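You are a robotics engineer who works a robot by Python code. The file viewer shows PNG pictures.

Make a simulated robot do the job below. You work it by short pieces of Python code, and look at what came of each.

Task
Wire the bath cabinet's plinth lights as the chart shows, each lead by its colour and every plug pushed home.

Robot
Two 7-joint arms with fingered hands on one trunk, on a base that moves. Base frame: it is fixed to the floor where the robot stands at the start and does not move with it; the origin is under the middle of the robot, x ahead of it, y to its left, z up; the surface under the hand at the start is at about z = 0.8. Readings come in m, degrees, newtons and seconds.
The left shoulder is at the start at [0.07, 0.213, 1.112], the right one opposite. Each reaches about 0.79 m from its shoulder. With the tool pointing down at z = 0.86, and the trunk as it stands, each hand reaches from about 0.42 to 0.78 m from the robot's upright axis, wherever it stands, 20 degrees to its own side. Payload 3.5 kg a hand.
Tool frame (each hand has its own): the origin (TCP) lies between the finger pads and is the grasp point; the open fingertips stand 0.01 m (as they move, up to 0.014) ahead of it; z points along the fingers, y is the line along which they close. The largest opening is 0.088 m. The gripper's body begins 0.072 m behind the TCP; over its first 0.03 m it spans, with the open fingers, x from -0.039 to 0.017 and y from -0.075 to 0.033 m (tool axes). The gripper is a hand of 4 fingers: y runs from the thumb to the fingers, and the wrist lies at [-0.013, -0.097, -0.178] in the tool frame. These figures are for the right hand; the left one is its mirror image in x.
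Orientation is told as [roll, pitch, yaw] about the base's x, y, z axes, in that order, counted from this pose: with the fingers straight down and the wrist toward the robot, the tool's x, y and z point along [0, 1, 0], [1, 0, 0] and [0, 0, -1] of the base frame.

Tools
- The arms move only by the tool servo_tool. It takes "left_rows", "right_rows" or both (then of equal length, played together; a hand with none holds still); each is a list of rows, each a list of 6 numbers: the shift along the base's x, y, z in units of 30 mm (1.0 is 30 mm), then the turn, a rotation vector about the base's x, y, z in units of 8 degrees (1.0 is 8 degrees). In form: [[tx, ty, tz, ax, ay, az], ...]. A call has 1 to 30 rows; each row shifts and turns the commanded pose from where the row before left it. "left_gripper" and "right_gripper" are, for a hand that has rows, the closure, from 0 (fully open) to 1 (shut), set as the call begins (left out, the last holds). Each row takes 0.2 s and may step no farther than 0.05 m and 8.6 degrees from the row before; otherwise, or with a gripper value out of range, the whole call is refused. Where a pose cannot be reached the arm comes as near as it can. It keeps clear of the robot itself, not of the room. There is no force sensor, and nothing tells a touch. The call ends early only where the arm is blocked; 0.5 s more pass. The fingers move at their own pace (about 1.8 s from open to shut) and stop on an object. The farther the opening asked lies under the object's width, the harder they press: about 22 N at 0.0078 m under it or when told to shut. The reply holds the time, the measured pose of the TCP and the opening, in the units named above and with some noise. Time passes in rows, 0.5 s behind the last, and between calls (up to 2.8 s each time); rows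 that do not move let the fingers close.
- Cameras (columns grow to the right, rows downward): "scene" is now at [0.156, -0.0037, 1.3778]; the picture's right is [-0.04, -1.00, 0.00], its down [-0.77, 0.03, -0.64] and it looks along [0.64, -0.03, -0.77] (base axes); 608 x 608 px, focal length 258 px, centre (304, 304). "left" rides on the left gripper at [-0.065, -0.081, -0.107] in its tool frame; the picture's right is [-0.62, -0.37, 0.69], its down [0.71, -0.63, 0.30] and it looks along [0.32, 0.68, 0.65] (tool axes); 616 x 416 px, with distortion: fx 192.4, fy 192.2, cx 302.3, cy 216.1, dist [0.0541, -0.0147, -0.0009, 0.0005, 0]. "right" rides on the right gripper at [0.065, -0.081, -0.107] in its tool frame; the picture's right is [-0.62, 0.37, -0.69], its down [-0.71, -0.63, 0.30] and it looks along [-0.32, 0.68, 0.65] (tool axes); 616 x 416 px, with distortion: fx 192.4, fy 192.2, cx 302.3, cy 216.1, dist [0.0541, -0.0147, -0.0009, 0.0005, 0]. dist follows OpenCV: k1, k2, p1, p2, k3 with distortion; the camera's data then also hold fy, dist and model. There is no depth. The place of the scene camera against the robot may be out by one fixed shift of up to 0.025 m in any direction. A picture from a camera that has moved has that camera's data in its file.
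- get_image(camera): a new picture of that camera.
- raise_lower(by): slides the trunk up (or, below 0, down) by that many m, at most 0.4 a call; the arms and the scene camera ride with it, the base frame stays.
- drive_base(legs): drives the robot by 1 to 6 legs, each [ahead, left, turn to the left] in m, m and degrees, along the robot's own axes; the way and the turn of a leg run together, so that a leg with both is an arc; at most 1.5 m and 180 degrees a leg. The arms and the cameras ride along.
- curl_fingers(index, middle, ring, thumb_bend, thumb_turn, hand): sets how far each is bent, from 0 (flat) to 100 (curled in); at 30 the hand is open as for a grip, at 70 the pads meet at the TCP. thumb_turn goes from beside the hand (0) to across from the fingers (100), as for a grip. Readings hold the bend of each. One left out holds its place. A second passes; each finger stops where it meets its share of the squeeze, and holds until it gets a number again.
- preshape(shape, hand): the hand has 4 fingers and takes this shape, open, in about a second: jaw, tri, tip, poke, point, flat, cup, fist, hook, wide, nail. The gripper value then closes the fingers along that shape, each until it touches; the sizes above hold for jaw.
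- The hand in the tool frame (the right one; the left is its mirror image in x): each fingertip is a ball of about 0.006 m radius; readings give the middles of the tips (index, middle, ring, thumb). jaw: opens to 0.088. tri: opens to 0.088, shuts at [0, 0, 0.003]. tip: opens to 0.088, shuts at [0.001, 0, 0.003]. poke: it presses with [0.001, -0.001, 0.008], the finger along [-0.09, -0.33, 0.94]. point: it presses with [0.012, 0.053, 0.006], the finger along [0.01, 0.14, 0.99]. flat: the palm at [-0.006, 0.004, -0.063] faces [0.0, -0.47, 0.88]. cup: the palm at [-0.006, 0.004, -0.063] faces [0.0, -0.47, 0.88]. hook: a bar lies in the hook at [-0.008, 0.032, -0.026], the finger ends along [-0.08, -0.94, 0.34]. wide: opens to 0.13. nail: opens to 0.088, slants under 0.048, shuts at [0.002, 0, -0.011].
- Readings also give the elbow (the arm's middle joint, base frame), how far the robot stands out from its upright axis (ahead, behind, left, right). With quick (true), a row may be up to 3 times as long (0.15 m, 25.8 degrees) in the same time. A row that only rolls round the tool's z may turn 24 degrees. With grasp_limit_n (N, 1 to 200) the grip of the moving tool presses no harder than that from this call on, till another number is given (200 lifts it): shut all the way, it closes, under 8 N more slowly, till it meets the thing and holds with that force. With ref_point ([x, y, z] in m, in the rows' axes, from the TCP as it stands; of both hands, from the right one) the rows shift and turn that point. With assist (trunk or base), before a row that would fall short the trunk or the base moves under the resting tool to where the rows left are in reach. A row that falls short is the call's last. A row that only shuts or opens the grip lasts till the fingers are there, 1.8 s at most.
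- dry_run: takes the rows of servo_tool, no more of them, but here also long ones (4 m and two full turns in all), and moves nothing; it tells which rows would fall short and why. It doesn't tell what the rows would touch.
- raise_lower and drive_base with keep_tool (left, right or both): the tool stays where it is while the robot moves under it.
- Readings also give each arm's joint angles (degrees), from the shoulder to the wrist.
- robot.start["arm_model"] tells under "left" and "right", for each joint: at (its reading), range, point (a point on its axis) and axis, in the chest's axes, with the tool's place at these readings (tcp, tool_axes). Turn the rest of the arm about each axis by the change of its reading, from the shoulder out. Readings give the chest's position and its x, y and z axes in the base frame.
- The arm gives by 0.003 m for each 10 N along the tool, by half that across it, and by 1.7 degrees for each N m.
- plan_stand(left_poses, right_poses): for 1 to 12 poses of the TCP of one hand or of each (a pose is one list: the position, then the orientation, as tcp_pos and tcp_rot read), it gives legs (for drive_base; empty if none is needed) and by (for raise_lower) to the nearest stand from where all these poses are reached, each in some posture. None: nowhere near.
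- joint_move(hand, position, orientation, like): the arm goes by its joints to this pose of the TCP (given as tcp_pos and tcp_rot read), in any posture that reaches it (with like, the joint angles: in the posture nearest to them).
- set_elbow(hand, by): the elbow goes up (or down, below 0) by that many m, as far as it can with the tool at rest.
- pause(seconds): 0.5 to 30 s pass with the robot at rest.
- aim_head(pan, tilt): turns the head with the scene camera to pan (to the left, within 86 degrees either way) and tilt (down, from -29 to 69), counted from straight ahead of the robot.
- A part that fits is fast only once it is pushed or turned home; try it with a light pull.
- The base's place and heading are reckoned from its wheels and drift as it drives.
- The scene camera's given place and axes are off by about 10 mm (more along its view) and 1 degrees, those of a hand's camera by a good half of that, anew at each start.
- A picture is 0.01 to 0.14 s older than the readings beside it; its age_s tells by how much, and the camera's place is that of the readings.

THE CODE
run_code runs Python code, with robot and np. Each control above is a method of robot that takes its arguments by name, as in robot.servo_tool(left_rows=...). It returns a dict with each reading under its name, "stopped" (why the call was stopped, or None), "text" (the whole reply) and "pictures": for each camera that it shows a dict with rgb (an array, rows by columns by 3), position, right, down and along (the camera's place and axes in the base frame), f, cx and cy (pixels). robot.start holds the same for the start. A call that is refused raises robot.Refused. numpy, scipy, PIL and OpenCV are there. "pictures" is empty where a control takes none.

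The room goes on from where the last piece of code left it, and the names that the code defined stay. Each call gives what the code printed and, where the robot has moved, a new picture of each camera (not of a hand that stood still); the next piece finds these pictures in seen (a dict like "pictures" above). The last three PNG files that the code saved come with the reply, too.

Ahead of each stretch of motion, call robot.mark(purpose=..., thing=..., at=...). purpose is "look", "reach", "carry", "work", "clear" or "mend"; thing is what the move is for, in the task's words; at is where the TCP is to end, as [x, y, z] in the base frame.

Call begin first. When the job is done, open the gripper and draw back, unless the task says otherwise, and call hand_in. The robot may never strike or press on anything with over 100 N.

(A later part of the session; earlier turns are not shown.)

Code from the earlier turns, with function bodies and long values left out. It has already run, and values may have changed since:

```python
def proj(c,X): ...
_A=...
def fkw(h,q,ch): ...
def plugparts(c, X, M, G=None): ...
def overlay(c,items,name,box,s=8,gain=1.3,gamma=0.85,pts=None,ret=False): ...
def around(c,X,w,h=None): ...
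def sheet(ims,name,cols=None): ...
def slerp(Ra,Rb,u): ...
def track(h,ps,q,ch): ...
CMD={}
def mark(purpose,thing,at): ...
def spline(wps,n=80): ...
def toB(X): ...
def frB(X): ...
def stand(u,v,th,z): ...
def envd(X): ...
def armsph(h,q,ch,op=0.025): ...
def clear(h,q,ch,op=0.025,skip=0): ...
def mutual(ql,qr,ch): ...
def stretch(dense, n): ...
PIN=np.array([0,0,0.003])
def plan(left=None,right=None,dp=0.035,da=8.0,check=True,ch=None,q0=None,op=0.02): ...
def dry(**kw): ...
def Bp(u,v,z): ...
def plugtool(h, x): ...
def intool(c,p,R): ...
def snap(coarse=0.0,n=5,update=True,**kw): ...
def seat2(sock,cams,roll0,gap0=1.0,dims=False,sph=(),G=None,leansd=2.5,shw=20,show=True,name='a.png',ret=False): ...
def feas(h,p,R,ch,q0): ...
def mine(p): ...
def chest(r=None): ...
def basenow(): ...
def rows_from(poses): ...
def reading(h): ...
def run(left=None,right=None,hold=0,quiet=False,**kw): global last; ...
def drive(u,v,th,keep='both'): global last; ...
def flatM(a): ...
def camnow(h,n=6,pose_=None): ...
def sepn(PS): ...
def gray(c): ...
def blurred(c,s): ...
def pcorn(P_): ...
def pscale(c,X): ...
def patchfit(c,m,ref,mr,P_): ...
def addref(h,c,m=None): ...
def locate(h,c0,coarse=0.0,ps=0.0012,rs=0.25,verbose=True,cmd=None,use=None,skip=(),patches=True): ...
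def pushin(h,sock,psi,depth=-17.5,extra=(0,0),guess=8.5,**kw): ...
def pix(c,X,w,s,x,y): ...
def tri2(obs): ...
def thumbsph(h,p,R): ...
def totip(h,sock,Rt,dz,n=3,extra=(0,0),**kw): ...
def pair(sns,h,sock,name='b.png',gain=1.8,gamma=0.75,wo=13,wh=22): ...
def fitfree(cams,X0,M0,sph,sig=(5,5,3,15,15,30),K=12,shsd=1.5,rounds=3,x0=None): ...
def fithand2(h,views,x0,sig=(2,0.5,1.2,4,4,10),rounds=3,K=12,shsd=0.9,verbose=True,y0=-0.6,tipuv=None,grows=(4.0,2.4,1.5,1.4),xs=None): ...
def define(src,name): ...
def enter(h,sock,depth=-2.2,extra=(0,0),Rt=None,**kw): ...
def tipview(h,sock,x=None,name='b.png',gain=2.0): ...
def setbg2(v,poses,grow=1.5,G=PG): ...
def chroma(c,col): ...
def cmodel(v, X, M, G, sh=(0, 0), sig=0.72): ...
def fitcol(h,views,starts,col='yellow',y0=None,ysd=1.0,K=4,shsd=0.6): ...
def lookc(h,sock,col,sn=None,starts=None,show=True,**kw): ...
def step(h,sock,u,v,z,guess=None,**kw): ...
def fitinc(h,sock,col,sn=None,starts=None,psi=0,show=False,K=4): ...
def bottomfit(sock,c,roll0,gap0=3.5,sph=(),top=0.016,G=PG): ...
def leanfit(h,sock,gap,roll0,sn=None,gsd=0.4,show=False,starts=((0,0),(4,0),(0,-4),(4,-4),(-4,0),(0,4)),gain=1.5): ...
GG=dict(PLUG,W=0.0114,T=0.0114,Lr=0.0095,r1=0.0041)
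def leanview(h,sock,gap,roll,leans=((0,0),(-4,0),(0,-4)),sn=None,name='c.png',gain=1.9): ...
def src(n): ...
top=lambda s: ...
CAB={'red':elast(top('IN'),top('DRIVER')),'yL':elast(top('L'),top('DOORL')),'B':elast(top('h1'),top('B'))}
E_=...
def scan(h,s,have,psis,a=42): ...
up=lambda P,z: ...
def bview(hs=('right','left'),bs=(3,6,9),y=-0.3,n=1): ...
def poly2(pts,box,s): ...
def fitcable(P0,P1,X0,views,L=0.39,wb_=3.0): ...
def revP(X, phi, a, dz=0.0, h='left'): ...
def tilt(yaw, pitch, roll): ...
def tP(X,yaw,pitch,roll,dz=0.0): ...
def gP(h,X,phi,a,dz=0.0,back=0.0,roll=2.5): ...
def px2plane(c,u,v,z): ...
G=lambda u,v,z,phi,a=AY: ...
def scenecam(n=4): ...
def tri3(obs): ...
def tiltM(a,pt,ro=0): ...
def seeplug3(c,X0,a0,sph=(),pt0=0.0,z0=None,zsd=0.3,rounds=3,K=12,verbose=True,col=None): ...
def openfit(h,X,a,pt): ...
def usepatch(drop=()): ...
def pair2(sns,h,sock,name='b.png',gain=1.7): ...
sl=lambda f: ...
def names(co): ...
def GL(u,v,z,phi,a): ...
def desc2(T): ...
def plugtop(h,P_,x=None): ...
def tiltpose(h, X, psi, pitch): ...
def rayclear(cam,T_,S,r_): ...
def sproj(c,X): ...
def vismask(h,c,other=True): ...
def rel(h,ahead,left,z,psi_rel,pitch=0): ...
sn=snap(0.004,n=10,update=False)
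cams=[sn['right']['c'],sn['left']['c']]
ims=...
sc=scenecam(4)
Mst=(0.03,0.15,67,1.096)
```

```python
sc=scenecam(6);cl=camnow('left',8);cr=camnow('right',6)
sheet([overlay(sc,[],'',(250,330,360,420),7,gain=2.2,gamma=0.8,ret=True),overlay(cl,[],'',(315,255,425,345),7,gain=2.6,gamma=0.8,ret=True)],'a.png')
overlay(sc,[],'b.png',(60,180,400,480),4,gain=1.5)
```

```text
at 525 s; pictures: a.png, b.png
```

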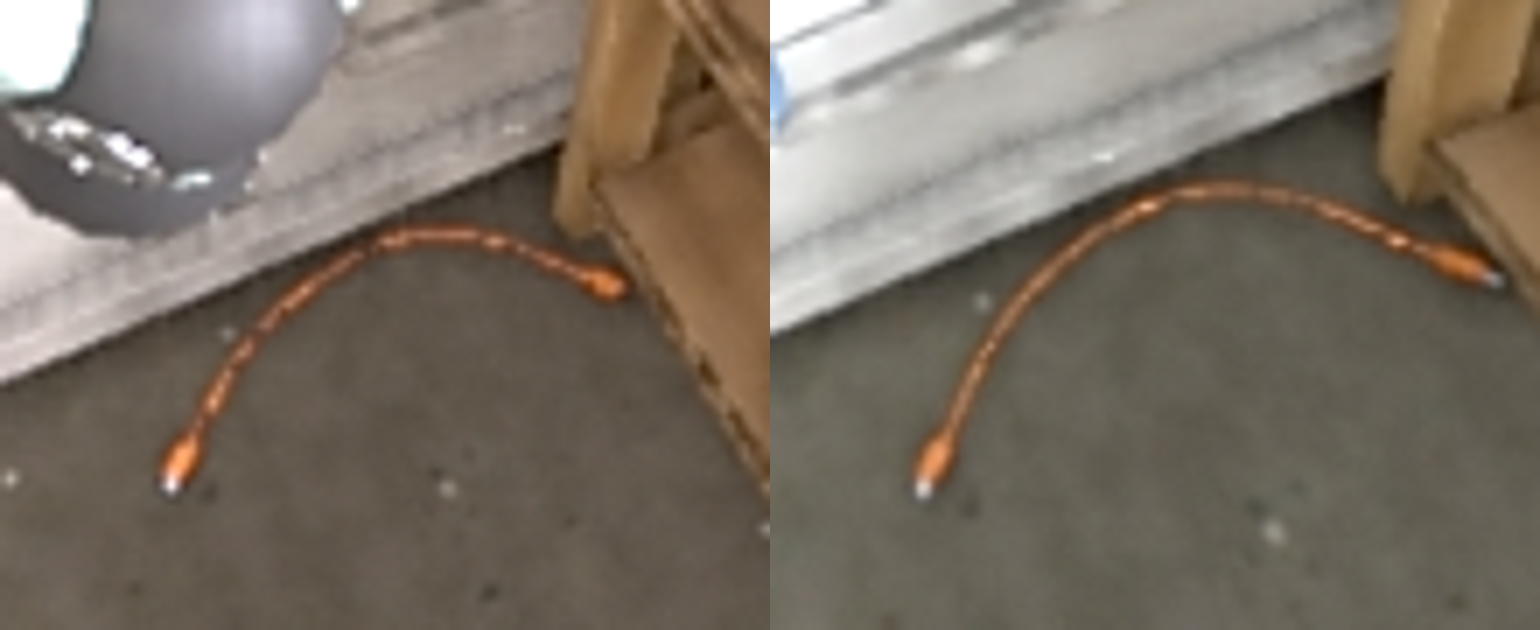

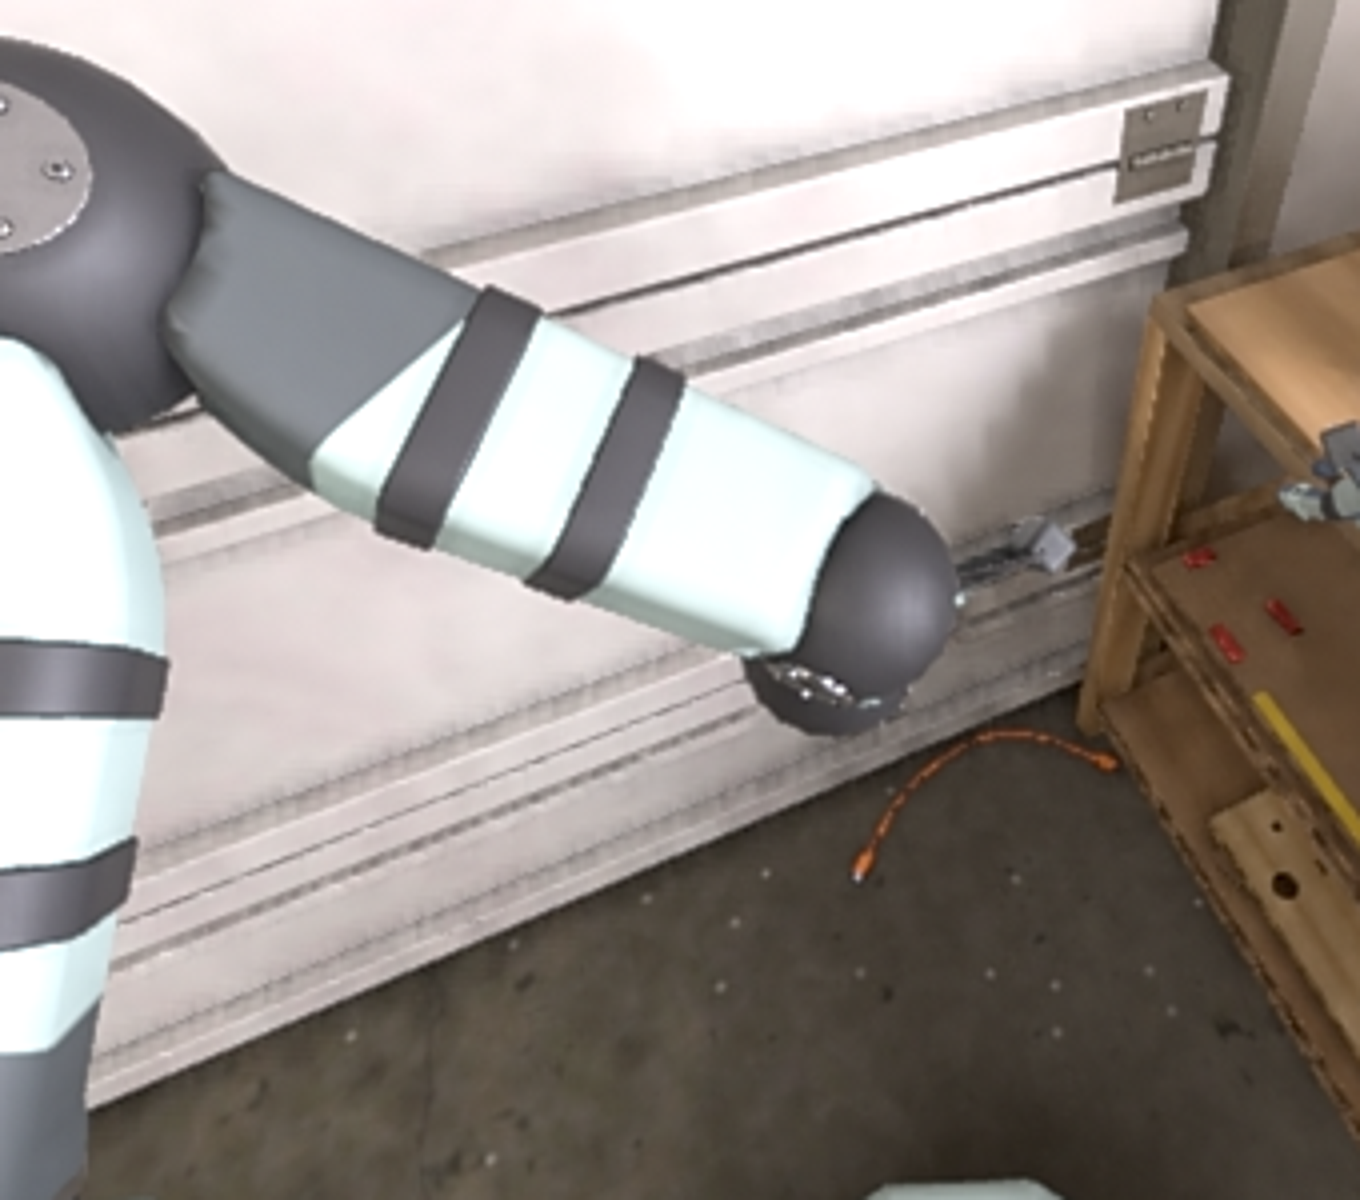

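```python
fs=lambda x,y:(250+(x+.5)/7-.5,330+(y+.5)/7-.5);fl_=lambda x,y:(315+(x-770+.5)/7-.5,255+(y+.5)/7-.5)
for nm,a,b in(('plugB',(179,460),(933,460)),('pinB',(169,487),(922,491)),('cable',(215,392),(965,385)),('plugA',(606,283),(1462,265)),('leg',(578,236),(1403,203))):
    A_s=toB(px2plane(sc,*fs(*a),0.006));A_l=toB(px2plane(cl,*fl_(*b),0.006));print(nm,A_s.round(3),A_l.round(3))
for x,y in((0,385),(555,150)): print('door foot',toB(px2plane(sc,*fs(x,y),0)).round(3))
print('door foot',toB(px2plane(sc,60+90/4,180+1110/4,0)).round(3))
for x,y in((770,336),(1385,75)): print('door foot L',toB(px2plane(cl,*fl_(x,y),0)).round(3))
# hinge on the rib
X,e=tri3([(sc,60+1160/4,180+157/4),(cl,432,37),(cr,196,126)]);print('hinge',toB(X).round(3),e)
X,e=tri3([(sc,60+1187/4,180+238/4),(cl,441,91),(cr,229,166)]);print('rib end',toB(X).round(3),e)
```

```text
plugB [0.188 0.786 0.006] [0.174 0.793 0.006]
pinB [0.174 0.77  0.006] [0.16  0.779 0.006]
cable [0.234 0.824 0.006] [0.214 0.827 0.006]
plugA [0.56  0.771 0.006] [0.546 0.779 0.006]
leg [0.56  0.818 0.006] [0.539 0.827 0.006]
door foot [0.082 0.905 0.   ]
door foot [0.585 0.901 0.   ]
door foot [-0.727  0.902  0.   ]
door foot L [0.095 0.912 0.   ]
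door foot L [0.587 0.913 0.   ]
hinge [0.557 0.884 0.915] [[-3.0, 0.1], [4.1, -3.1], [2.6, 0.4]]
rib end [0.614 0.901 0.806] [[-3.2, 0.2], [3.6, -1.3], [2.3, -0.7]]
at 525 s; pictures: none, as the robot has not moved
```

```python
_envd0=envd
def envd(X):
    D=_envd0(X);D['lwall']=0.878-toB(X)[:,1];return D
XO=Bp(0.178,0.790,0.006)
ql0=np.array(last['left_joint angles']);qr0=np.array(last['right_joint angles'])
for F in[(0.03,0.31,66),(0.03,0.35,66),(0.10,0.32,78),(0.06,0.33,72),(0.0,0.36,60)]:
    for z in(0.45,0.52):
        ch=stand(*F,z);o=[]
        for a in(-25,-40):
            ok,q,m_=feas('left',*GL(0.178,0.79,0.006,222,a),ch,np.array([90,10,50,90,45,35,50]));X,r_=armsph('left',q,ch);D=envd(X);o.append((a,ok,q.round(0).astype(int).tolist(),round(m_),round(float((D['lwall']-r_).min()),3),mutual(q,qr0,ch)))
        print(F,z,o,clear('right',qr0,ch))
```

```text
(0.03, 0.31, 66) 0.45 [(-25, np.True_, [77, -12, 48, 70, 80, 36, 81], 4, 0.066, 0.15), (-40, np.True_, [73, -12, 44, 74, 81, 51, 98], 3, 0.068, 0.183)] (0.054, 'table', 8)
(0.03, 0.31, 66) 0.52 [(-25, np.True_, [64, -14, 47, 51, 68, 41, 67], 7, 0.066, 0.191), (-40, np.True_, [58, -4, 56, 59, 59, 67, 65], 17, 0.068, 0.24)] (0.054, 'table', 8)
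(0.03, 0.35, 66) 0.45 [(-25, np.False_, [79, -18, 42, 77, 81, 30, 93], 3, 0.065, 0.144), (-40, np.False_, [76, -18, 37, 81, 81, 43, 110], 3, 0.064, 0.183)] (0.054, 'table', 8)
(0.03, 0.35, 66) 0.52 [(-25, np.True_, [62, -15, 49, 55, 75, 45, 75], 6, 0.066, 0.192), (-40, np.True_, [56, -10, 53, 59, 72, 67, 81], 11, 0.068, 0.232)] (0.054, 'table', 8)
(0.1, 0.32, 78) 0.45 [(-25, np.True_, [77, -13, 48, 77, 78, 42, 78], 6, 0.066, 0.147), (-40, np.True_, [66, -3, 59, 80, 80, 71, 79], 4, 0.068, 0.19)] (0.017, 'table', 17)
(0.1, 0.32, 78) 0.52 [(-25, np.True_, [65, -14, 45, 61, 65, 47, 64], 7, 0.066, 0.197), (-40, np.True_, [60, -4, 50, 68, 50, 70, 57], 17, 0.068, 0.251)] (0.017, 'table', 17)
(0.06, 0.33, 72) 0.45 [(-25, np.True_, [77, -15, 47, 74, 81, 38, 83], 3, 0.066, 0.141), (-40, np.True_, [50, 12, 84, 86, 54, 92, 35], 6, 0.068, 0.209)] (0.04, 'table', 17)
(0.06, 0.33, 72) 0.52 [(-25, np.True_, [63, -15, 48, 56, 70, 46, 68], 6, 0.066, 0.192), (-40, np.True_, [56, -3, 58, 65, 55, 73, 59], 18, 0.068, 0.246)] (0.04, 'table', 17)
(0.0, 0.36, 60) 0.45 [(-25, np.False_, [80, -18, 41, 76, 81, 25, 97], 3, 0.064, 0.147), (-40, np.False_, [77, -18, 36, 82, 81, 38, 114], 3, 0.063, 0.183)] (0.05, 'table', 8)
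(0.0, 0.36, 60) 0.52 [(-25, np.True_, [61, -15, 50, 53, 78, 42, 79], 6, 0.066, 0.192), (-40, np.True_, [56, -13, 49, 55, 78, 59, 92], 6, 0.068, 0.228)] (0.05, 'table', 8)
at 525 s; pictures: none, as the robot has not moved
```

```python
for F in[(0.04,0.30,67),(0.04,0.33,67),(0.07,0.30,74),(0.07,0.33,74),(0.07,0.36,74)]:
    for z in(0.52,0.55,0.58):
        ch=stand(*F,z);o=[]
        for a in(-30,-38):
            # track from the carried pose down to the floor
            p0,R0__,_=fkw('left',ql0,ch);tgt=GL(0.178,0.79,0.006,220,a)
            path=stretch(spline([(p0,R0__),up(tgt,0.07),tgt],60),14);Q,E=track('left',path,ql0,ch);rg=_A['left'][5]
            o.append((a,E.max(0).round(3).tolist(),Q[-1].round(0).astype(int).tolist(),round(float(np.minimum(Q[-1]-rg[:,0],rg[:,1]-Q[-1]).min()))))
        print(F,z,o,clear('right',qr0,ch)[:2],toB(p0).round(2))
```

```text
(0.04, 0.3, 67) 0.52 [(-30, [0.0, 0.001], [68, -18, 30, 58, 62, 35, 81], 3), (-38, [0.0, 0.002], [66, -18, 26, 60, 61, 42, 89], 3)] (0.049, 'table') [0.22 0.74 0.33]
(0.04, 0.3, 67) 0.55 [(-30, [0.0, 0.001], [61, -18, 29, 47, 57, 35, 74], 3), (-38, [0.0, 0.002], [59, -18, 25, 49, 56, 42, 82], 3)] (0.049, 'table') [0.22 0.74 0.36]
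(0.04, 0.3, 67) 0.58 [(-30, [0.0, 0.003], [53, -18, 31, 33, 51, 36, 62], 3), (-38, [0.0, 0.002], [51, -18, 26, 36, 48, 41, 72], 3)] (0.049, 'table') [0.22 0.74 0.39]
(0.04, 0.33, 67) 0.52 [(-30, [0.0, 0.002], [67, -18, 34, 61, 68, 39, 84], 3), (-38, [0.001, 0.772], [64, -18, 31, 62, 68, 47, 92], 3)] (0.049, 'table') [0.22 0.77 0.33]
(0.04, 0.33, 67) 0.55 [(-30, [0.0, 0.002], [60, -18, 33, 51, 63, 41, 77], 3), (-38, [0.0, 0.357], [58, -18, 30, 52, 61, 47, 85], 3)] (0.049, 'table') [0.22 0.77 0.36]
(0.04, 0.33, 67) 0.58 [(-30, [0.0, 0.002], [53, -18, 34, 39, 55, 42, 66], 3), (-38, [0.0, 0.002], [51, -18, 30, 41, 53, 47, 75], 3)] (0.049, 'table') [0.22 0.77 0.39]
(0.07, 0.3, 74) 0.52 [(-30, [0.0, 0.001], [68, -18, 33, 59, 60, 40, 73], 3), (-38, [0.0, 0.002], [66, -18, 29, 61, 57, 47, 81], 3)] (0.036, 'table') [0.19 0.76 0.33]
(0.07, 0.3, 74) 0.55 [(-30, [0.0, 0.001], [61, -18, 32, 49, 54, 40, 65], 3), (-38, [0.0, 0.002], [60, -18, 28, 51, 51, 47, 74], 3)] (0.036, 'table') [0.19 0.76 0.36]
(0.07, 0.3, 74) 0.58 [(-30, [0.0, 0.003], [53, -18, 34, 36, 46, 41, 54], 3), (-38, [0.0, 0.002], [52, -18, 27, 38, 43, 45, 64], 3)] (0.036, 'table') [0.19 0.76 0.39]
(0.07, 0.33, 74) 0.52 [(-30, [0.0, 0.002], [66, -18, 36, 62, 65, 44, 77], 3), (-38, [0.001, 0.635], [64, -18, 33, 64, 64, 52, 85], 3)] (0.036, 'table') [0.19 0.79 0.33]
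(0.07, 0.33, 74) 0.55 [(-30, [0.0, 0.002], [60, -18, 35, 53, 59, 45, 69], 3), (-38, [0.0, 0.061], [58, -18, 31, 55, 56, 52, 77], 3)] (0.036, 'table') [0.19 0.79 0.36]
(0.07, 0.33, 74) 0.58 [(-30, [0.0, 0.002], [53, -18, 36, 42, 51, 46, 59], 3), (-38, [0.0, 0.002], [52, -18, 30, 44, 48, 51, 68], 3)] (0.036, 'table') [0.19 0.79 0.39]
(0.07, 0.36, 74) 0.52 [(-30, [0.003, 2.701], [63, -18, 40, 65, 72, 49, 81], 3), (-38, [0.005, 4.203], [61, -18, 37, 65, 71, 56, 89], 3)] (0.036, 'table') [0.19 0.82 0.33]
(0.07, 0.36, 74) 0.55 [(-30, [0.002, 2.154], [58, -18, 39, 56, 65, 51, 73], 3), (-38, [0.004, 3.622], [56, -18, 35, 57, 62, 57, 81], 3)] (0.036, 'table') [0.19 0.82 0.36]
(0.07, 0.36, 74) 0.58 [(-30, [0.002, 1.592], [52, -18, 38, 47, 56, 51, 63], 3), (-38, [0.003, 2.887], [50, -18, 33, 48, 52, 56, 71], 3)] (0.036, 'table') [0.19 0.82 0.39]
at 525 s; pictures: none, as the robot has not moved
```

```python
F=(0.04,0.29,67,1.096)
ride(F)
mark('mend','orange lead on the floor',GL(0.178,0.79,0.006,220,-32)[0])
r=drive(*F[:3],keep=None)
for h in('left','right'):
    q=np.array(last[h+'_joint angles'])
    print(h,[clear(h,q,stand(*basenow()[:3],z))[:2] for z in(1.0,0.85,0.7,0.52)])
print(last['stands out'],toB(mine(last['right_elbow'])),toB(mine(last['left_elbow'])))
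```

```text
ride left (0.116, 'lwall', 2, np.float64(1.0)) (0.763, 'yR', 11) end B [0.218 0.729 0.904]
 ride right (0.133, 'table', 8, np.float64(0.88)) (0.53, 'yR', 9) end B [0.438 0.68  0.932]
drive [0.133 0.039] 1.2 t 527.2 stopped None [ 0.041  0.289 66.939  1.097]
  left moved [ 24.9 139.7  -0.2] [0.  0.  1.3] q [121.4, 5.4, 60.8, 122.9, 70.4, 31.6, 65.9]
  right moved [ 25.5 141.7  -0.3] [ 0.  -0.   1.2] q [144.1, 21.1, 12.0, 133.9, 22.2, 46.9, 58.3]
left [(0.117, 'lwall'), (0.117, 'lwall'), (0.117, 'lwall'), (0.117, 'lwall')]
right [(0.058, 'table'), (0.048, 'table'), (0.048, 'table'), (0.048, 'table')]
[0.54, 0.265, 0.29, 0.379] [0.4319 0.4052 1.3057] [-0.0298  0.6806  1.2427]
at 527 s; pictures: scene, right, left
```

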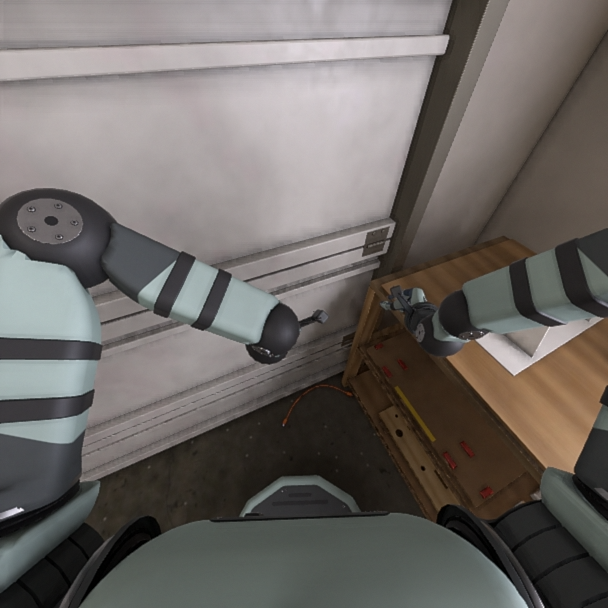

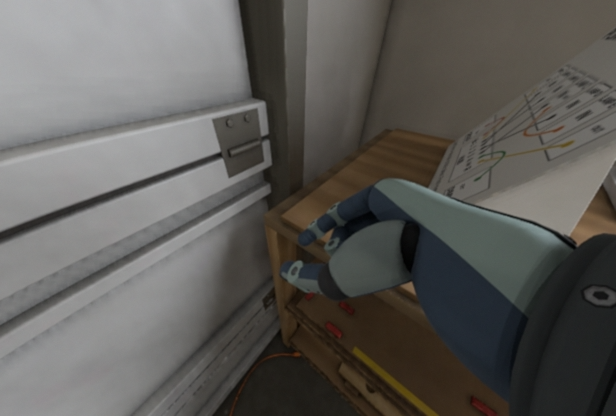

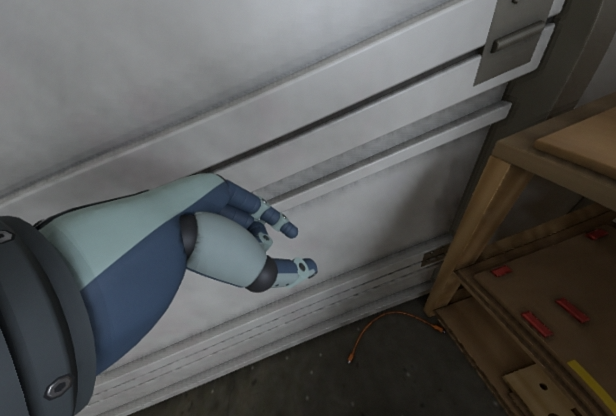

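```python
sc=scenecam(4);cl=camnow('left',4);cr=camnow('right',4)
X,e=tri3([(sc,371,283),(cl,494,143),(cr,265,217)]);print('corner',toB(X).round(3),e)
edge=np.array([Bp(0.535,v,0.80) for v in np.linspace(0.2,0.87,20)])
sheet([overlay(sc,[proj(sc,edge)],'',(330,240,608,540),3,gain=1.3,ret=True),overlay(cl,[proj(cl,edge[8:])],'',(400,60,616,360),3,gain=1.8,ret=True)],'a.png')
X,r_=armsph('right',np.array(last['right_joint angles']),chest(),0.02);print((toB(X)[:,0]+r_).round(3))
```

```text
corner [0.554 0.858 0.786] [[-3.8, -1.5], [6.6, 1.9], [2.6, -0.9]]
[0.461 0.431 0.475 0.432 0.484 0.438 0.459 0.463 0.488 0.488 0.466 0.387 0.393 0.357 0.39  0.423 0.456 0.489 0.472 0.463 0.453 0.444 0.435 0.433
 0.435 0.444 0.455 0.454 0.457]
at 527 s; pictures: a.png
```

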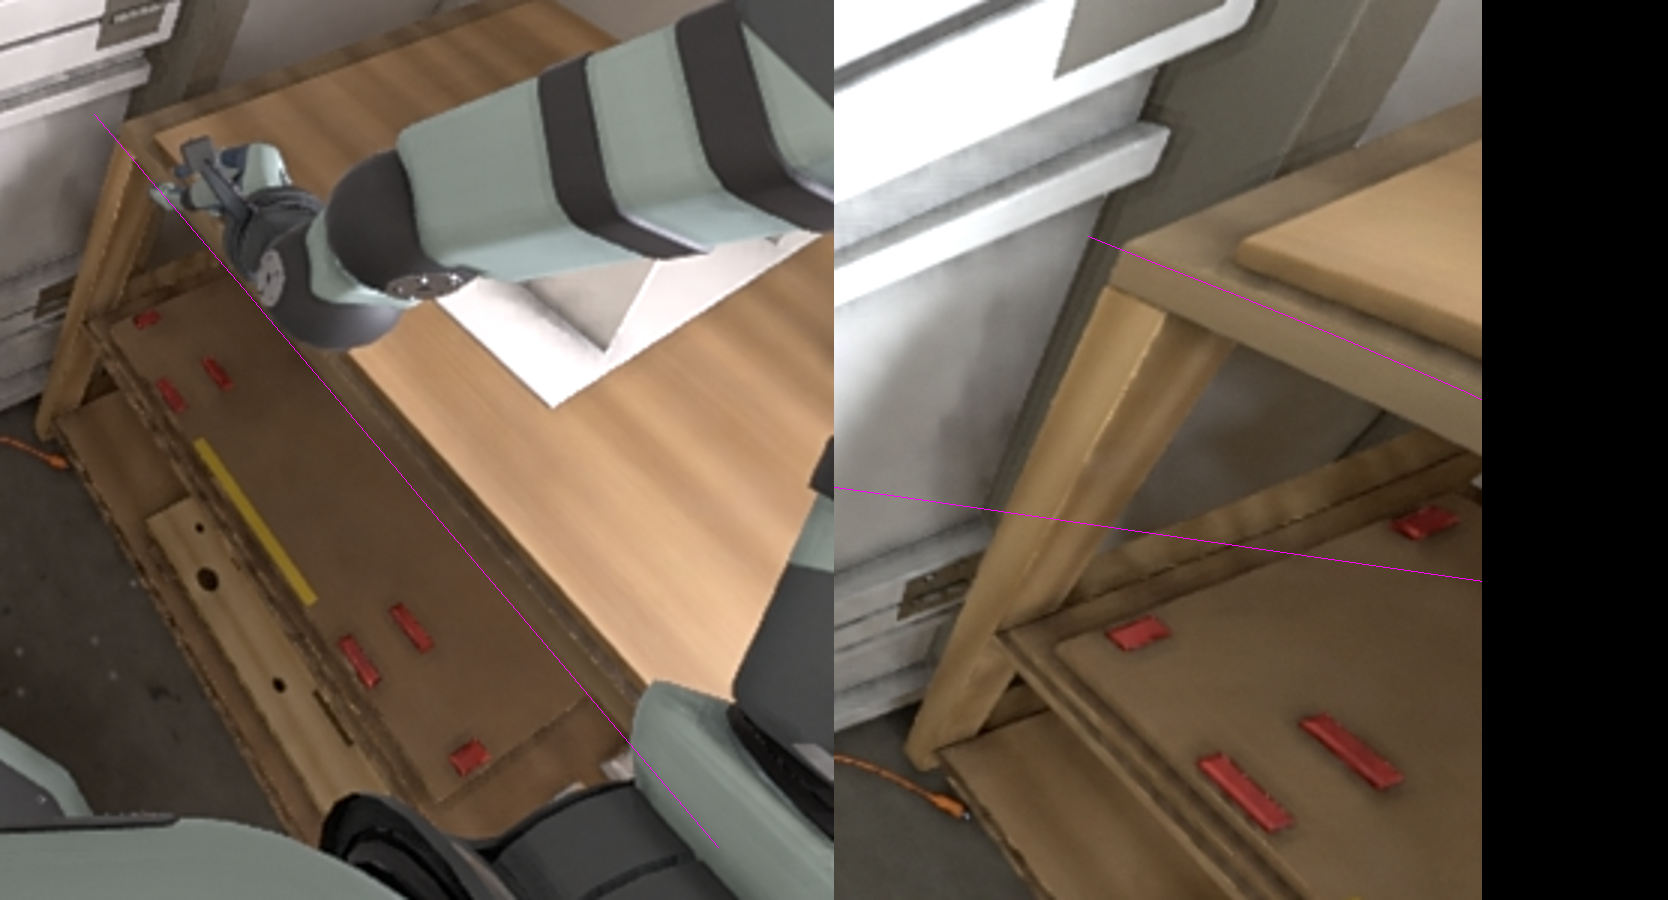

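```python
def lift(by):
    global last
    r=robot.raise_lower(by=float(by));last=r
    for h in CMD: CMD[h]=reading(h)
    print('lift',by,'t',r['time'],r['stopped'],np.round(basenow(),3),[toB(CMD[h][0]).round(3) for h in CMD],r['left_joint angles'],r['right_joint angles'],r['chest axes'][2],r['trunk travel left (down, up)']);return r
mark('mend','orange lead on the floor',GL(0.178,0.79,0.006,220,-32)[0])
r=lift(-0.4)
if not r['stopped']: r=lift(-0.18)
```

```text
lift -0.4 t 532.5 None [ 0.041  0.289 66.939  0.7  ] [array([0.222, 0.734, 0.503]), array([0.44 , 0.688, 0.53 ])] [121.2, 5.2, 60.7, 122.6, 70.2, 31.8, 65.7] [143.6, 21.2, 12.2, 133.7, 22.4, 47.1, 58.4] [0.0023, 0.0023, 1.0] [-0.26, 0.58]
lift -0.18 t 535.2 None [ 0.041  0.289 66.939  0.518] [array([0.22 , 0.734, 0.323]), array([0.44 , 0.686, 0.35 ])] [121.4, 5.5, 60.9, 122.7, 70.3, 31.6, 65.6] [144.0, 21.1, 12.1, 133.6, 22.4, 46.6, 58.3] [0.0022, 0.0022, 1.0] [-0.08, 0.76]
at 535 s; pictures: scene, right, left
```

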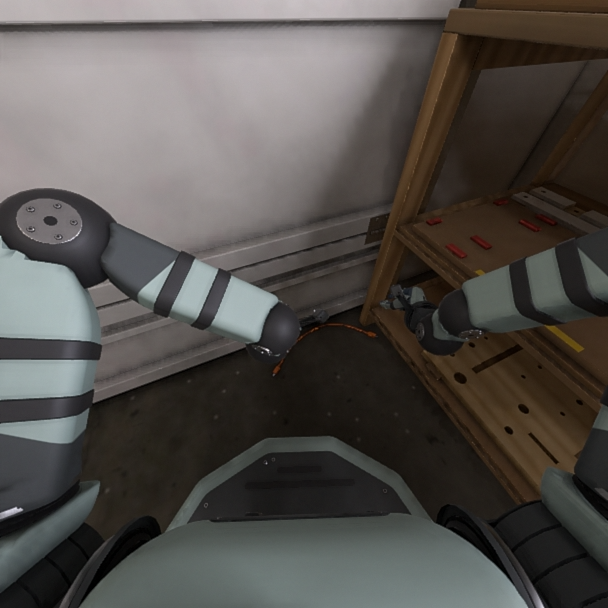

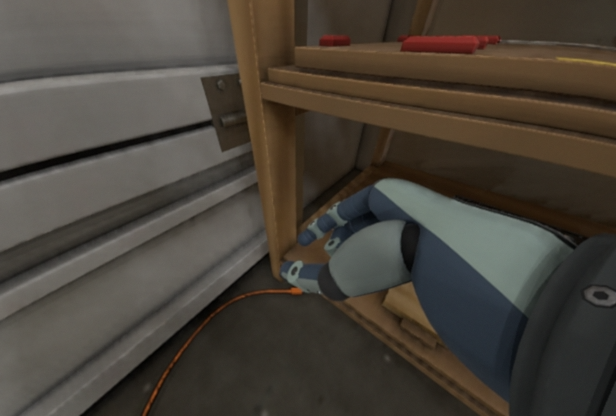

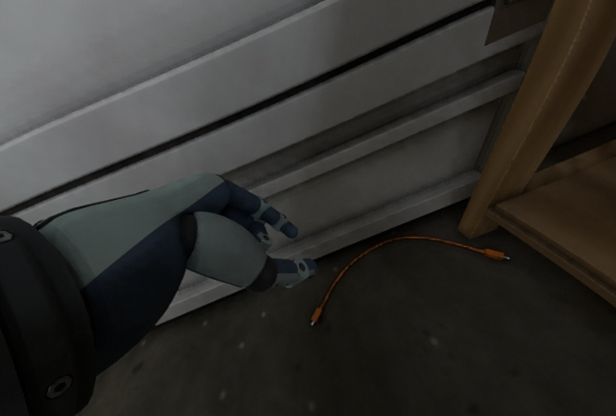

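```python
sc=scenecam(6);cl=camnow('left',10)
def orange(c,X0,r=0.03):
    a=np.asarray(c['rgb'],float);o=(a[...,0]-a[...,2]*1.0);u,v=proj(c,X0);return o
ims=[overlay(sc,[],'',(257,345,307,395),12,gain=2.2,gamma=0.8,ret=True),overlay(cl,[],'',(295,285,345,335),12,gain=3.2,gamma=0.8,ret=True)]
sheet(ims,'a.png')
```

```text
at 535 s; pictures: a.png
```

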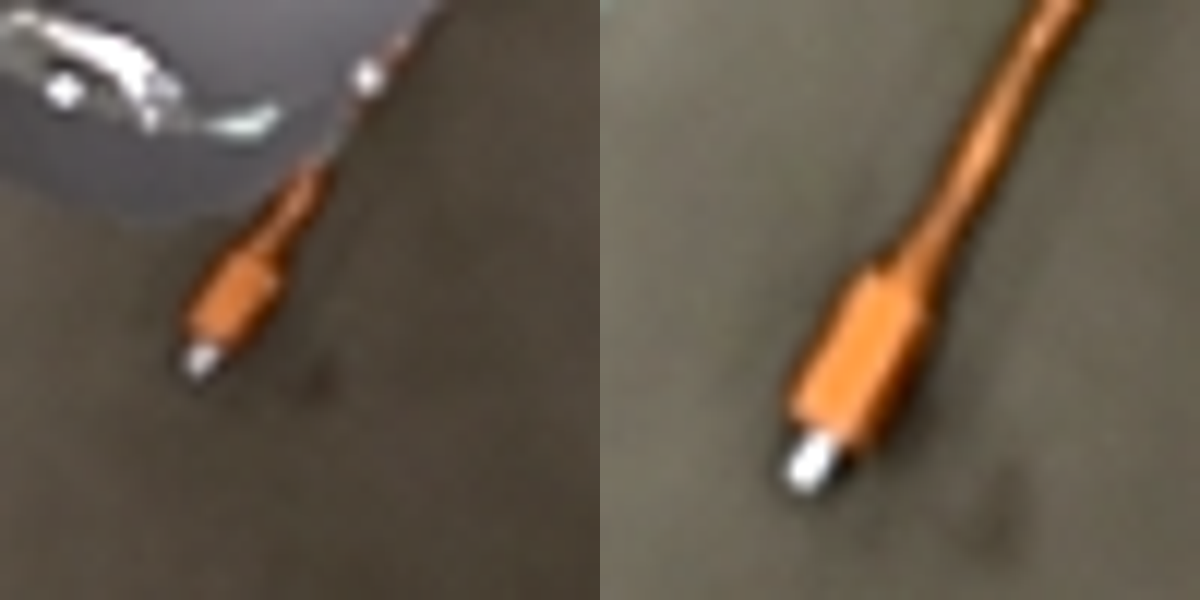

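```python
fs=lambda x,y:(257+(x+.5)/12-.5,345+(y+.5)/12-.5);fl_=lambda x,y:(295+(x-600+.5)/12-.5,285+(y+.5)/12-.5)
pts={}
for nm,a,b in(('plug',(232,298),(857,358)),('pin',(199,364),(808,468)),('cable',(298,200),(935,243))):
    A_s=toB(px2plane(sc,*fs(*a),0.0055));A_l=toB(px2plane(cl,*fl_(*b),0.0055));X,e=tri3([(sc,*fs(*a)),(cl,*fl_(*b))]);pts[nm]=(A_s,A_l);print(nm,A_s.round(4),A_l.round(4),toB(X).round(3),e)
for i in(0,1):
    d=pts['pin'][i]-pts['cable'][i];print('az B',np.degrees(np.arctan2(d[1],d[0]))%360)
XO=frB(pts['plug'][1]);cl_hi=cl
phiO=220
tgt=GL(*toB(XO)[:2],0.006,phiO,-32)
W=[up(tgt,0.14),up(tgt,0.032)]
W[0]=(W[0][0]*0.75+np.r_[CMD['left'][0][:2],W[0][0][2]]*0.25,slerp(CMD['left'][1],tgt[1],0.8))
PS=plan(left=W,op=0.025)
full=PS['left']+[up(tgt,0.015),tgt]
print(robot.dry_run(left_rows=rows_from(full))['text'][:1200])
```

```text
plug [0.1889 0.7842 0.0055] [0.1729 0.7932 0.0055] [0.182 0.774 0.042] [[-1.7, -1.6], [2.9, 3.0]]
pin [0.1738 0.7696 0.0055] [0.1593 0.7798 0.0055] [0.168 0.764 0.033] [[-1.8, -1.6], [3.0, 3.1]]
cable [0.2166 0.8047 0.0055] [0.1926 0.8062 0.0055] [0.204 0.772 0.082] [[-1.5, -1.3], [2.6, 2.6]]
az B 219.3645081724454
az B 218.44096942402257
left rows 10 ikerr [0.    0.002] clear (0.041, 'floor', 7, 10) end (0.041, 'floor', 7) q [75, -13, 34, 69, 66, 39, 84] min [75, -13, 34, 69, 66, 32, 64] max [121, 6, 61, 122, 78, 39, 91]
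left cables (0.895, 'yR', 11, 1)
mutual (0.095, 0)
every row is in reach
left fingertips at the last pose, as now bent (base frame): [[0.264, 0.785, 0.005], [0.251, 0.75, 0.037], [0.239, 0.739, 0.036], [0.283, 0.753, 0.004]]
at 535 s; pictures: scene
```

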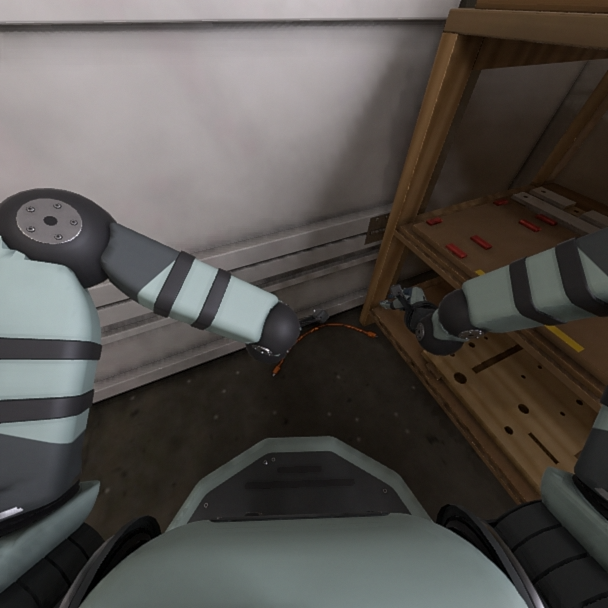

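```python
mark('mend','orange lead on the floor',tgt[0])
run(**PS,only='left')
p,R=reading('left');CMD['left']=(p,slerp(CMD['left'][1],R,0.5));c=camnow('left',12)
ims=[overlay(c,[],'',around(c,XO,34),8,gain=3.5,gamma=0.8,ret=True),overlay(c,[plugparts(c,XO,flatM(219-6.4),GG)],'',around(c,XO,34),8,gain=3.5,gamma=0.8,ret=True)]
sheet(ims,'a.png')
```

```text
left cmd B [0.1718 0.7921 0.0405] read-cmd [ 0.5  1.5 -0. ] rot [ 0.1  0.2 -0.2] tips [[0.2, 17.4, 3.6], [0.8, -18.9, 3.6]] q [76, -15, 32, 70, 66, 38, 86]
right cmd B [0.4401 0.6861 0.3495] read-cmd [ 0.3  0.  -0.1] rot [ 0.1 -0.  -0.1] tips [[0.1, 15.3, 2.5], [-0.7, -15.8, 2.6]] q [144, 21, 12, 134, 22, 47, 58]
t 538.2
at 538 s; pictures: scene, left, a.png
```

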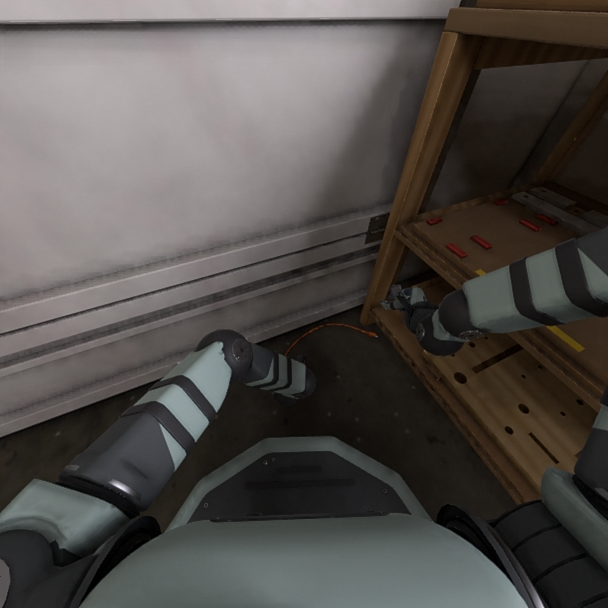

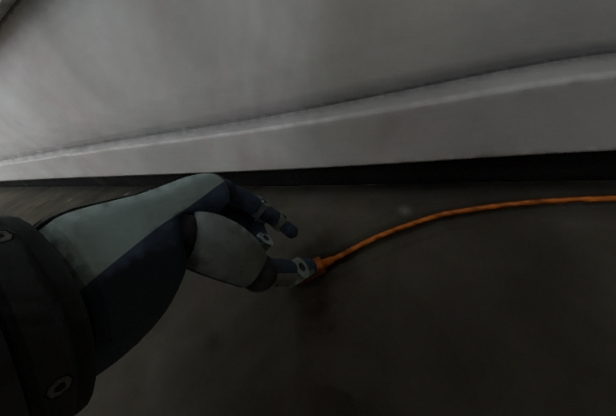

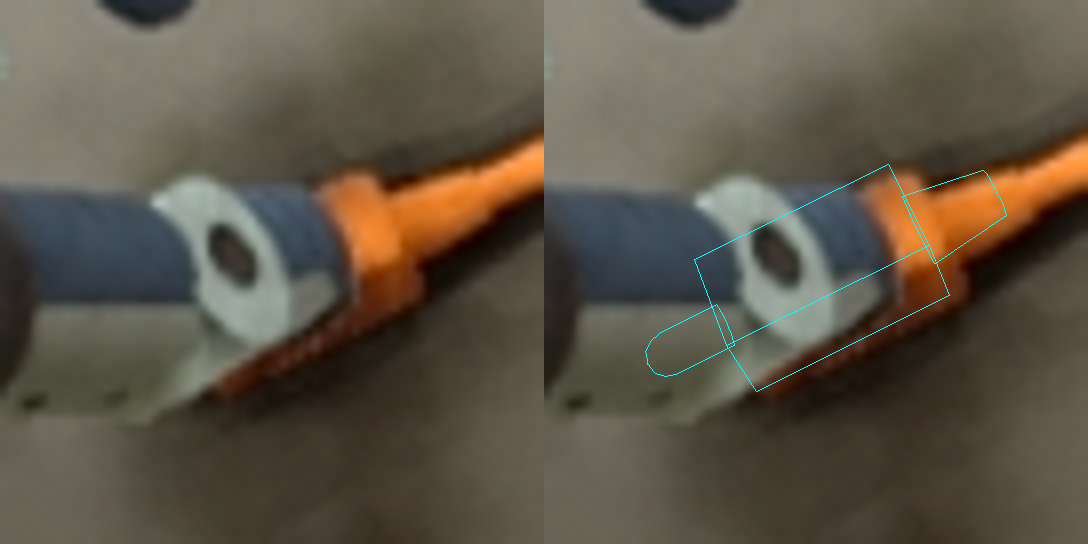

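```python
uv=proj(c,XO)+[2.6,0.6]
X,e=tri3([(c,*uv),(cl_hi,*fl_(857,358))]);print(toB(X).round(4),e)
X2=px2plane(c,*uv,0.0054);print(toB(X2).round(4))
ims=[]
for XX in(X,X2):
    ims+=[overlay(c,[plugparts(c,XX,flatM(219-6.4),GG)],'',around(c,XO,34),8,gain=3.5,gamma=0.8,ret=True),overlay(cl_hi,[plugparts(cl_hi,XX,flatM(219-6.4),GG)],'',around(cl_hi,XO,17),16,gain=3.2,gamma=0.8,ret=True)]
sheet(ims,'a.png',2)
```

```text
[ 0.1716  0.7969 -0.004 ] [[-0.3, 0.4], [0.0, -0.2]]
[0.1754 0.7931 0.0054]
at 538 s; pictures: a.png
```

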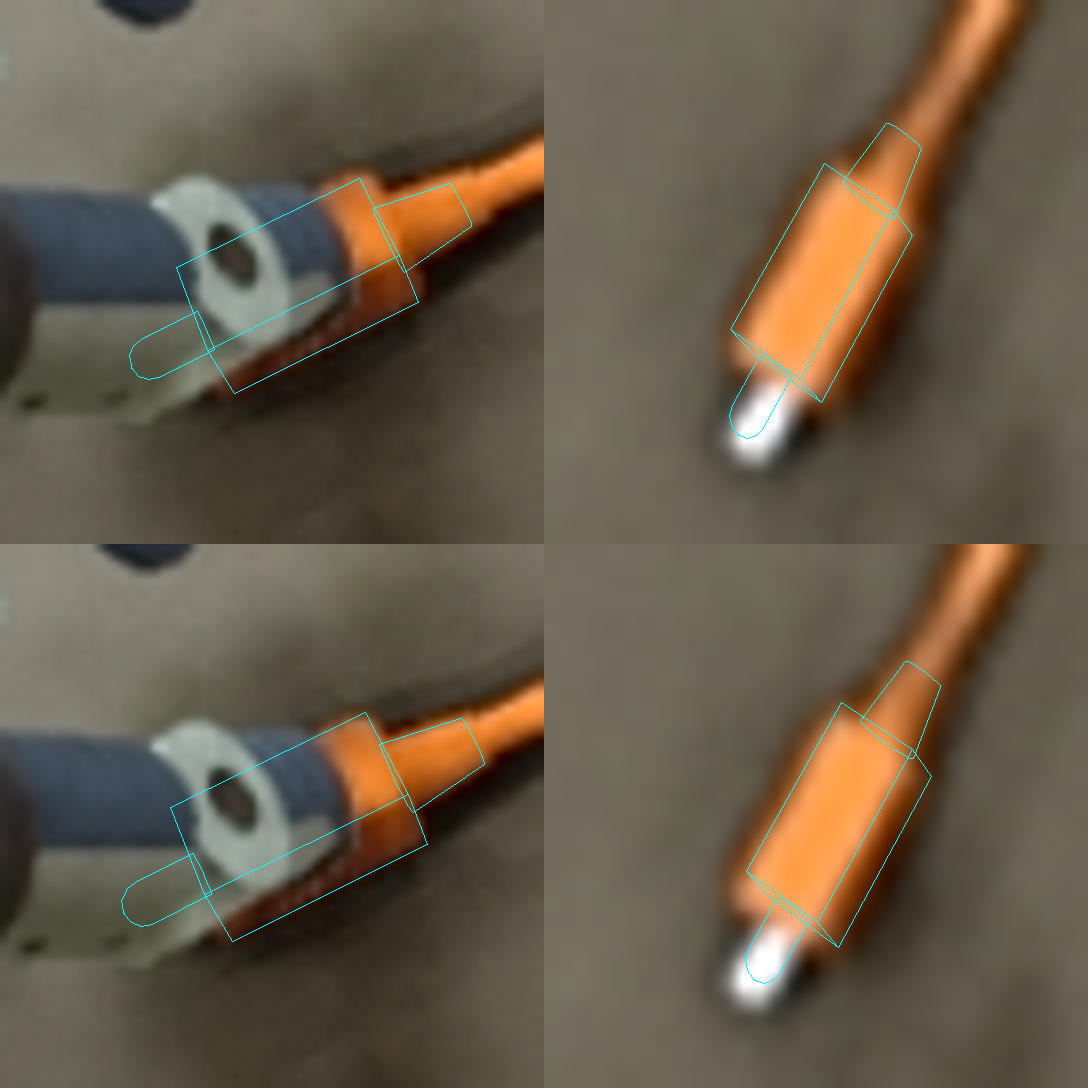

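```python
XO=X2
tgt=gP('left',XO,219,-32,dz=0.0090-0.8184,back=0.002)
PS=desc2({'left':tgt})
if dry(**PS):
    mark('mend','orange lead on the floor',tgt[0])
    run(**PS,only='left')
    p,R=reading('left');c=camnow('left',12,pose_=(p,slerp(CMD['left'][1],R,0.4)));f=np.array(last['left_fingertips'])
    b=around(c,XO,30)
    sheet([overlay(c,[],'',b,9,gain=4.0,gamma=0.7,ret=True),overlay(c,[plugparts(c,XO,flatM(219-6.4),GG)],'',b,9,gain=4.0,gamma=0.7,ret=True)],'a.png')
    print('tips B',toB(p+R@f[0]).round(4),toB(p+R@f[3]).round(4),'pinch-plug',(toB(p+R@PIN-XO)*1000).round(1))
```

```text
left go [  3.7  -0.4 -29. ] turn 0.9
every row is in reach
left cmd B [0.1758 0.7933 0.0115] read-cmd [-0.4 -0.8 -0. ] rot [-0.1 -0.1 -0.1] tips [[0.2, 17.4, 3.6], [0.2, -17.4, 3.0]] q [70, -14, 32, 62, 61, 40, 80]
right cmd B [0.4401 0.6861 0.3495] read-cmd [ 0.2 -0.1  0.2] rot [ 0.1 -0.  -0.1] tips [[0.1, 15.3, 2.5], [-0.7, -15.8, 2.6]] q [144, 21, 12, 134, 22, 47, 58]
t 539.3
tips B [0.1658 0.8072 0.0091] [0.1874 0.7799 0.0081] pinch-plug [1.2 0.4 3.6]
at 539 s; pictures: scene, left, a.png
```

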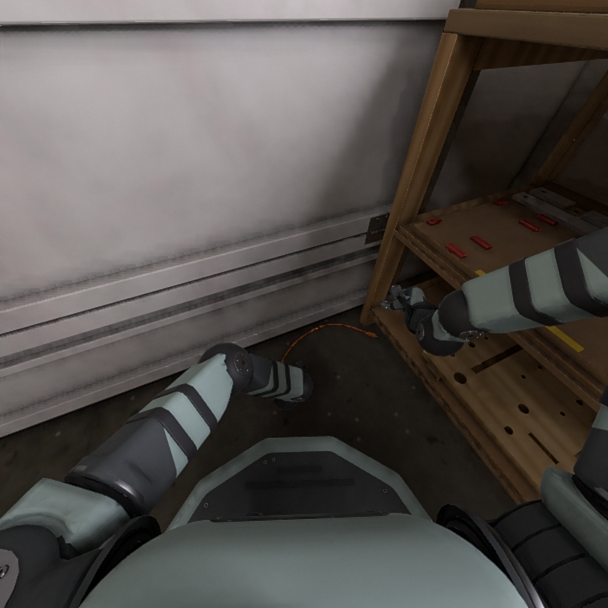

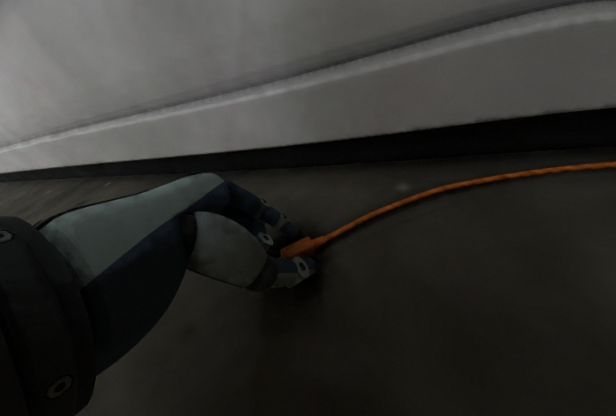

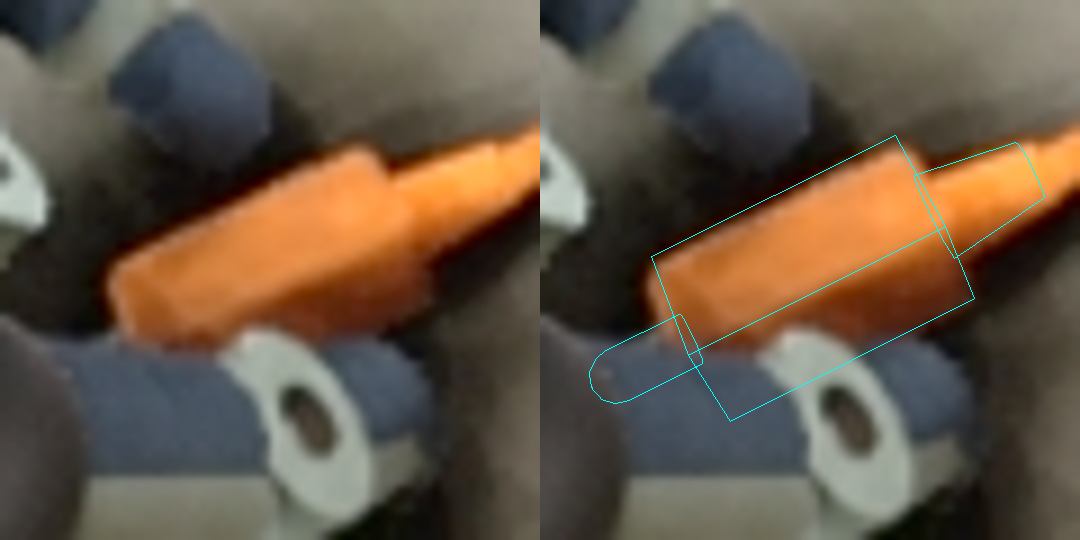

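```python
run(hold=3,only='left',left_gripper=1,grasp_limit_n=14)
c=camnow('left',10);v=intool(c,*CMD['left'])
b=around(v,PIN,30)
sheet([overlay(v,[],'',b,9,gain=4.0,gamma=0.7,ret=True),overlay(v,[plugparts(v,*plugtool('left',np.array([2,-1.,1.5,-32,0,0])),GG)],'',b,9,gain=4.0,gamma=0.7,ret=True)],'a.png')
```

```text
left cmd B [0.1758 0.7933 0.0115] read-cmd [-2.   0.1 -1.3] rot [-0.1 -0.1 -0.1] tips [[-0.6, 9.4, 3.6], [-0.6, -11.4, 1.9]] q [70, -14, 32, 62, 61, 40, 80]
right cmd B [0.4401 0.6861 0.3495] read-cmd [ 0.3  0.1 -0.1] rot [ 0.1 -0.  -0.1] tips [[0.1, 15.3, 2.5], [-0.7, -15.8, 2.6]] q [144, 21, 12, 134, 22, 47, 58]
t 541.1
at 541 s; pictures: scene, left, a.png
```

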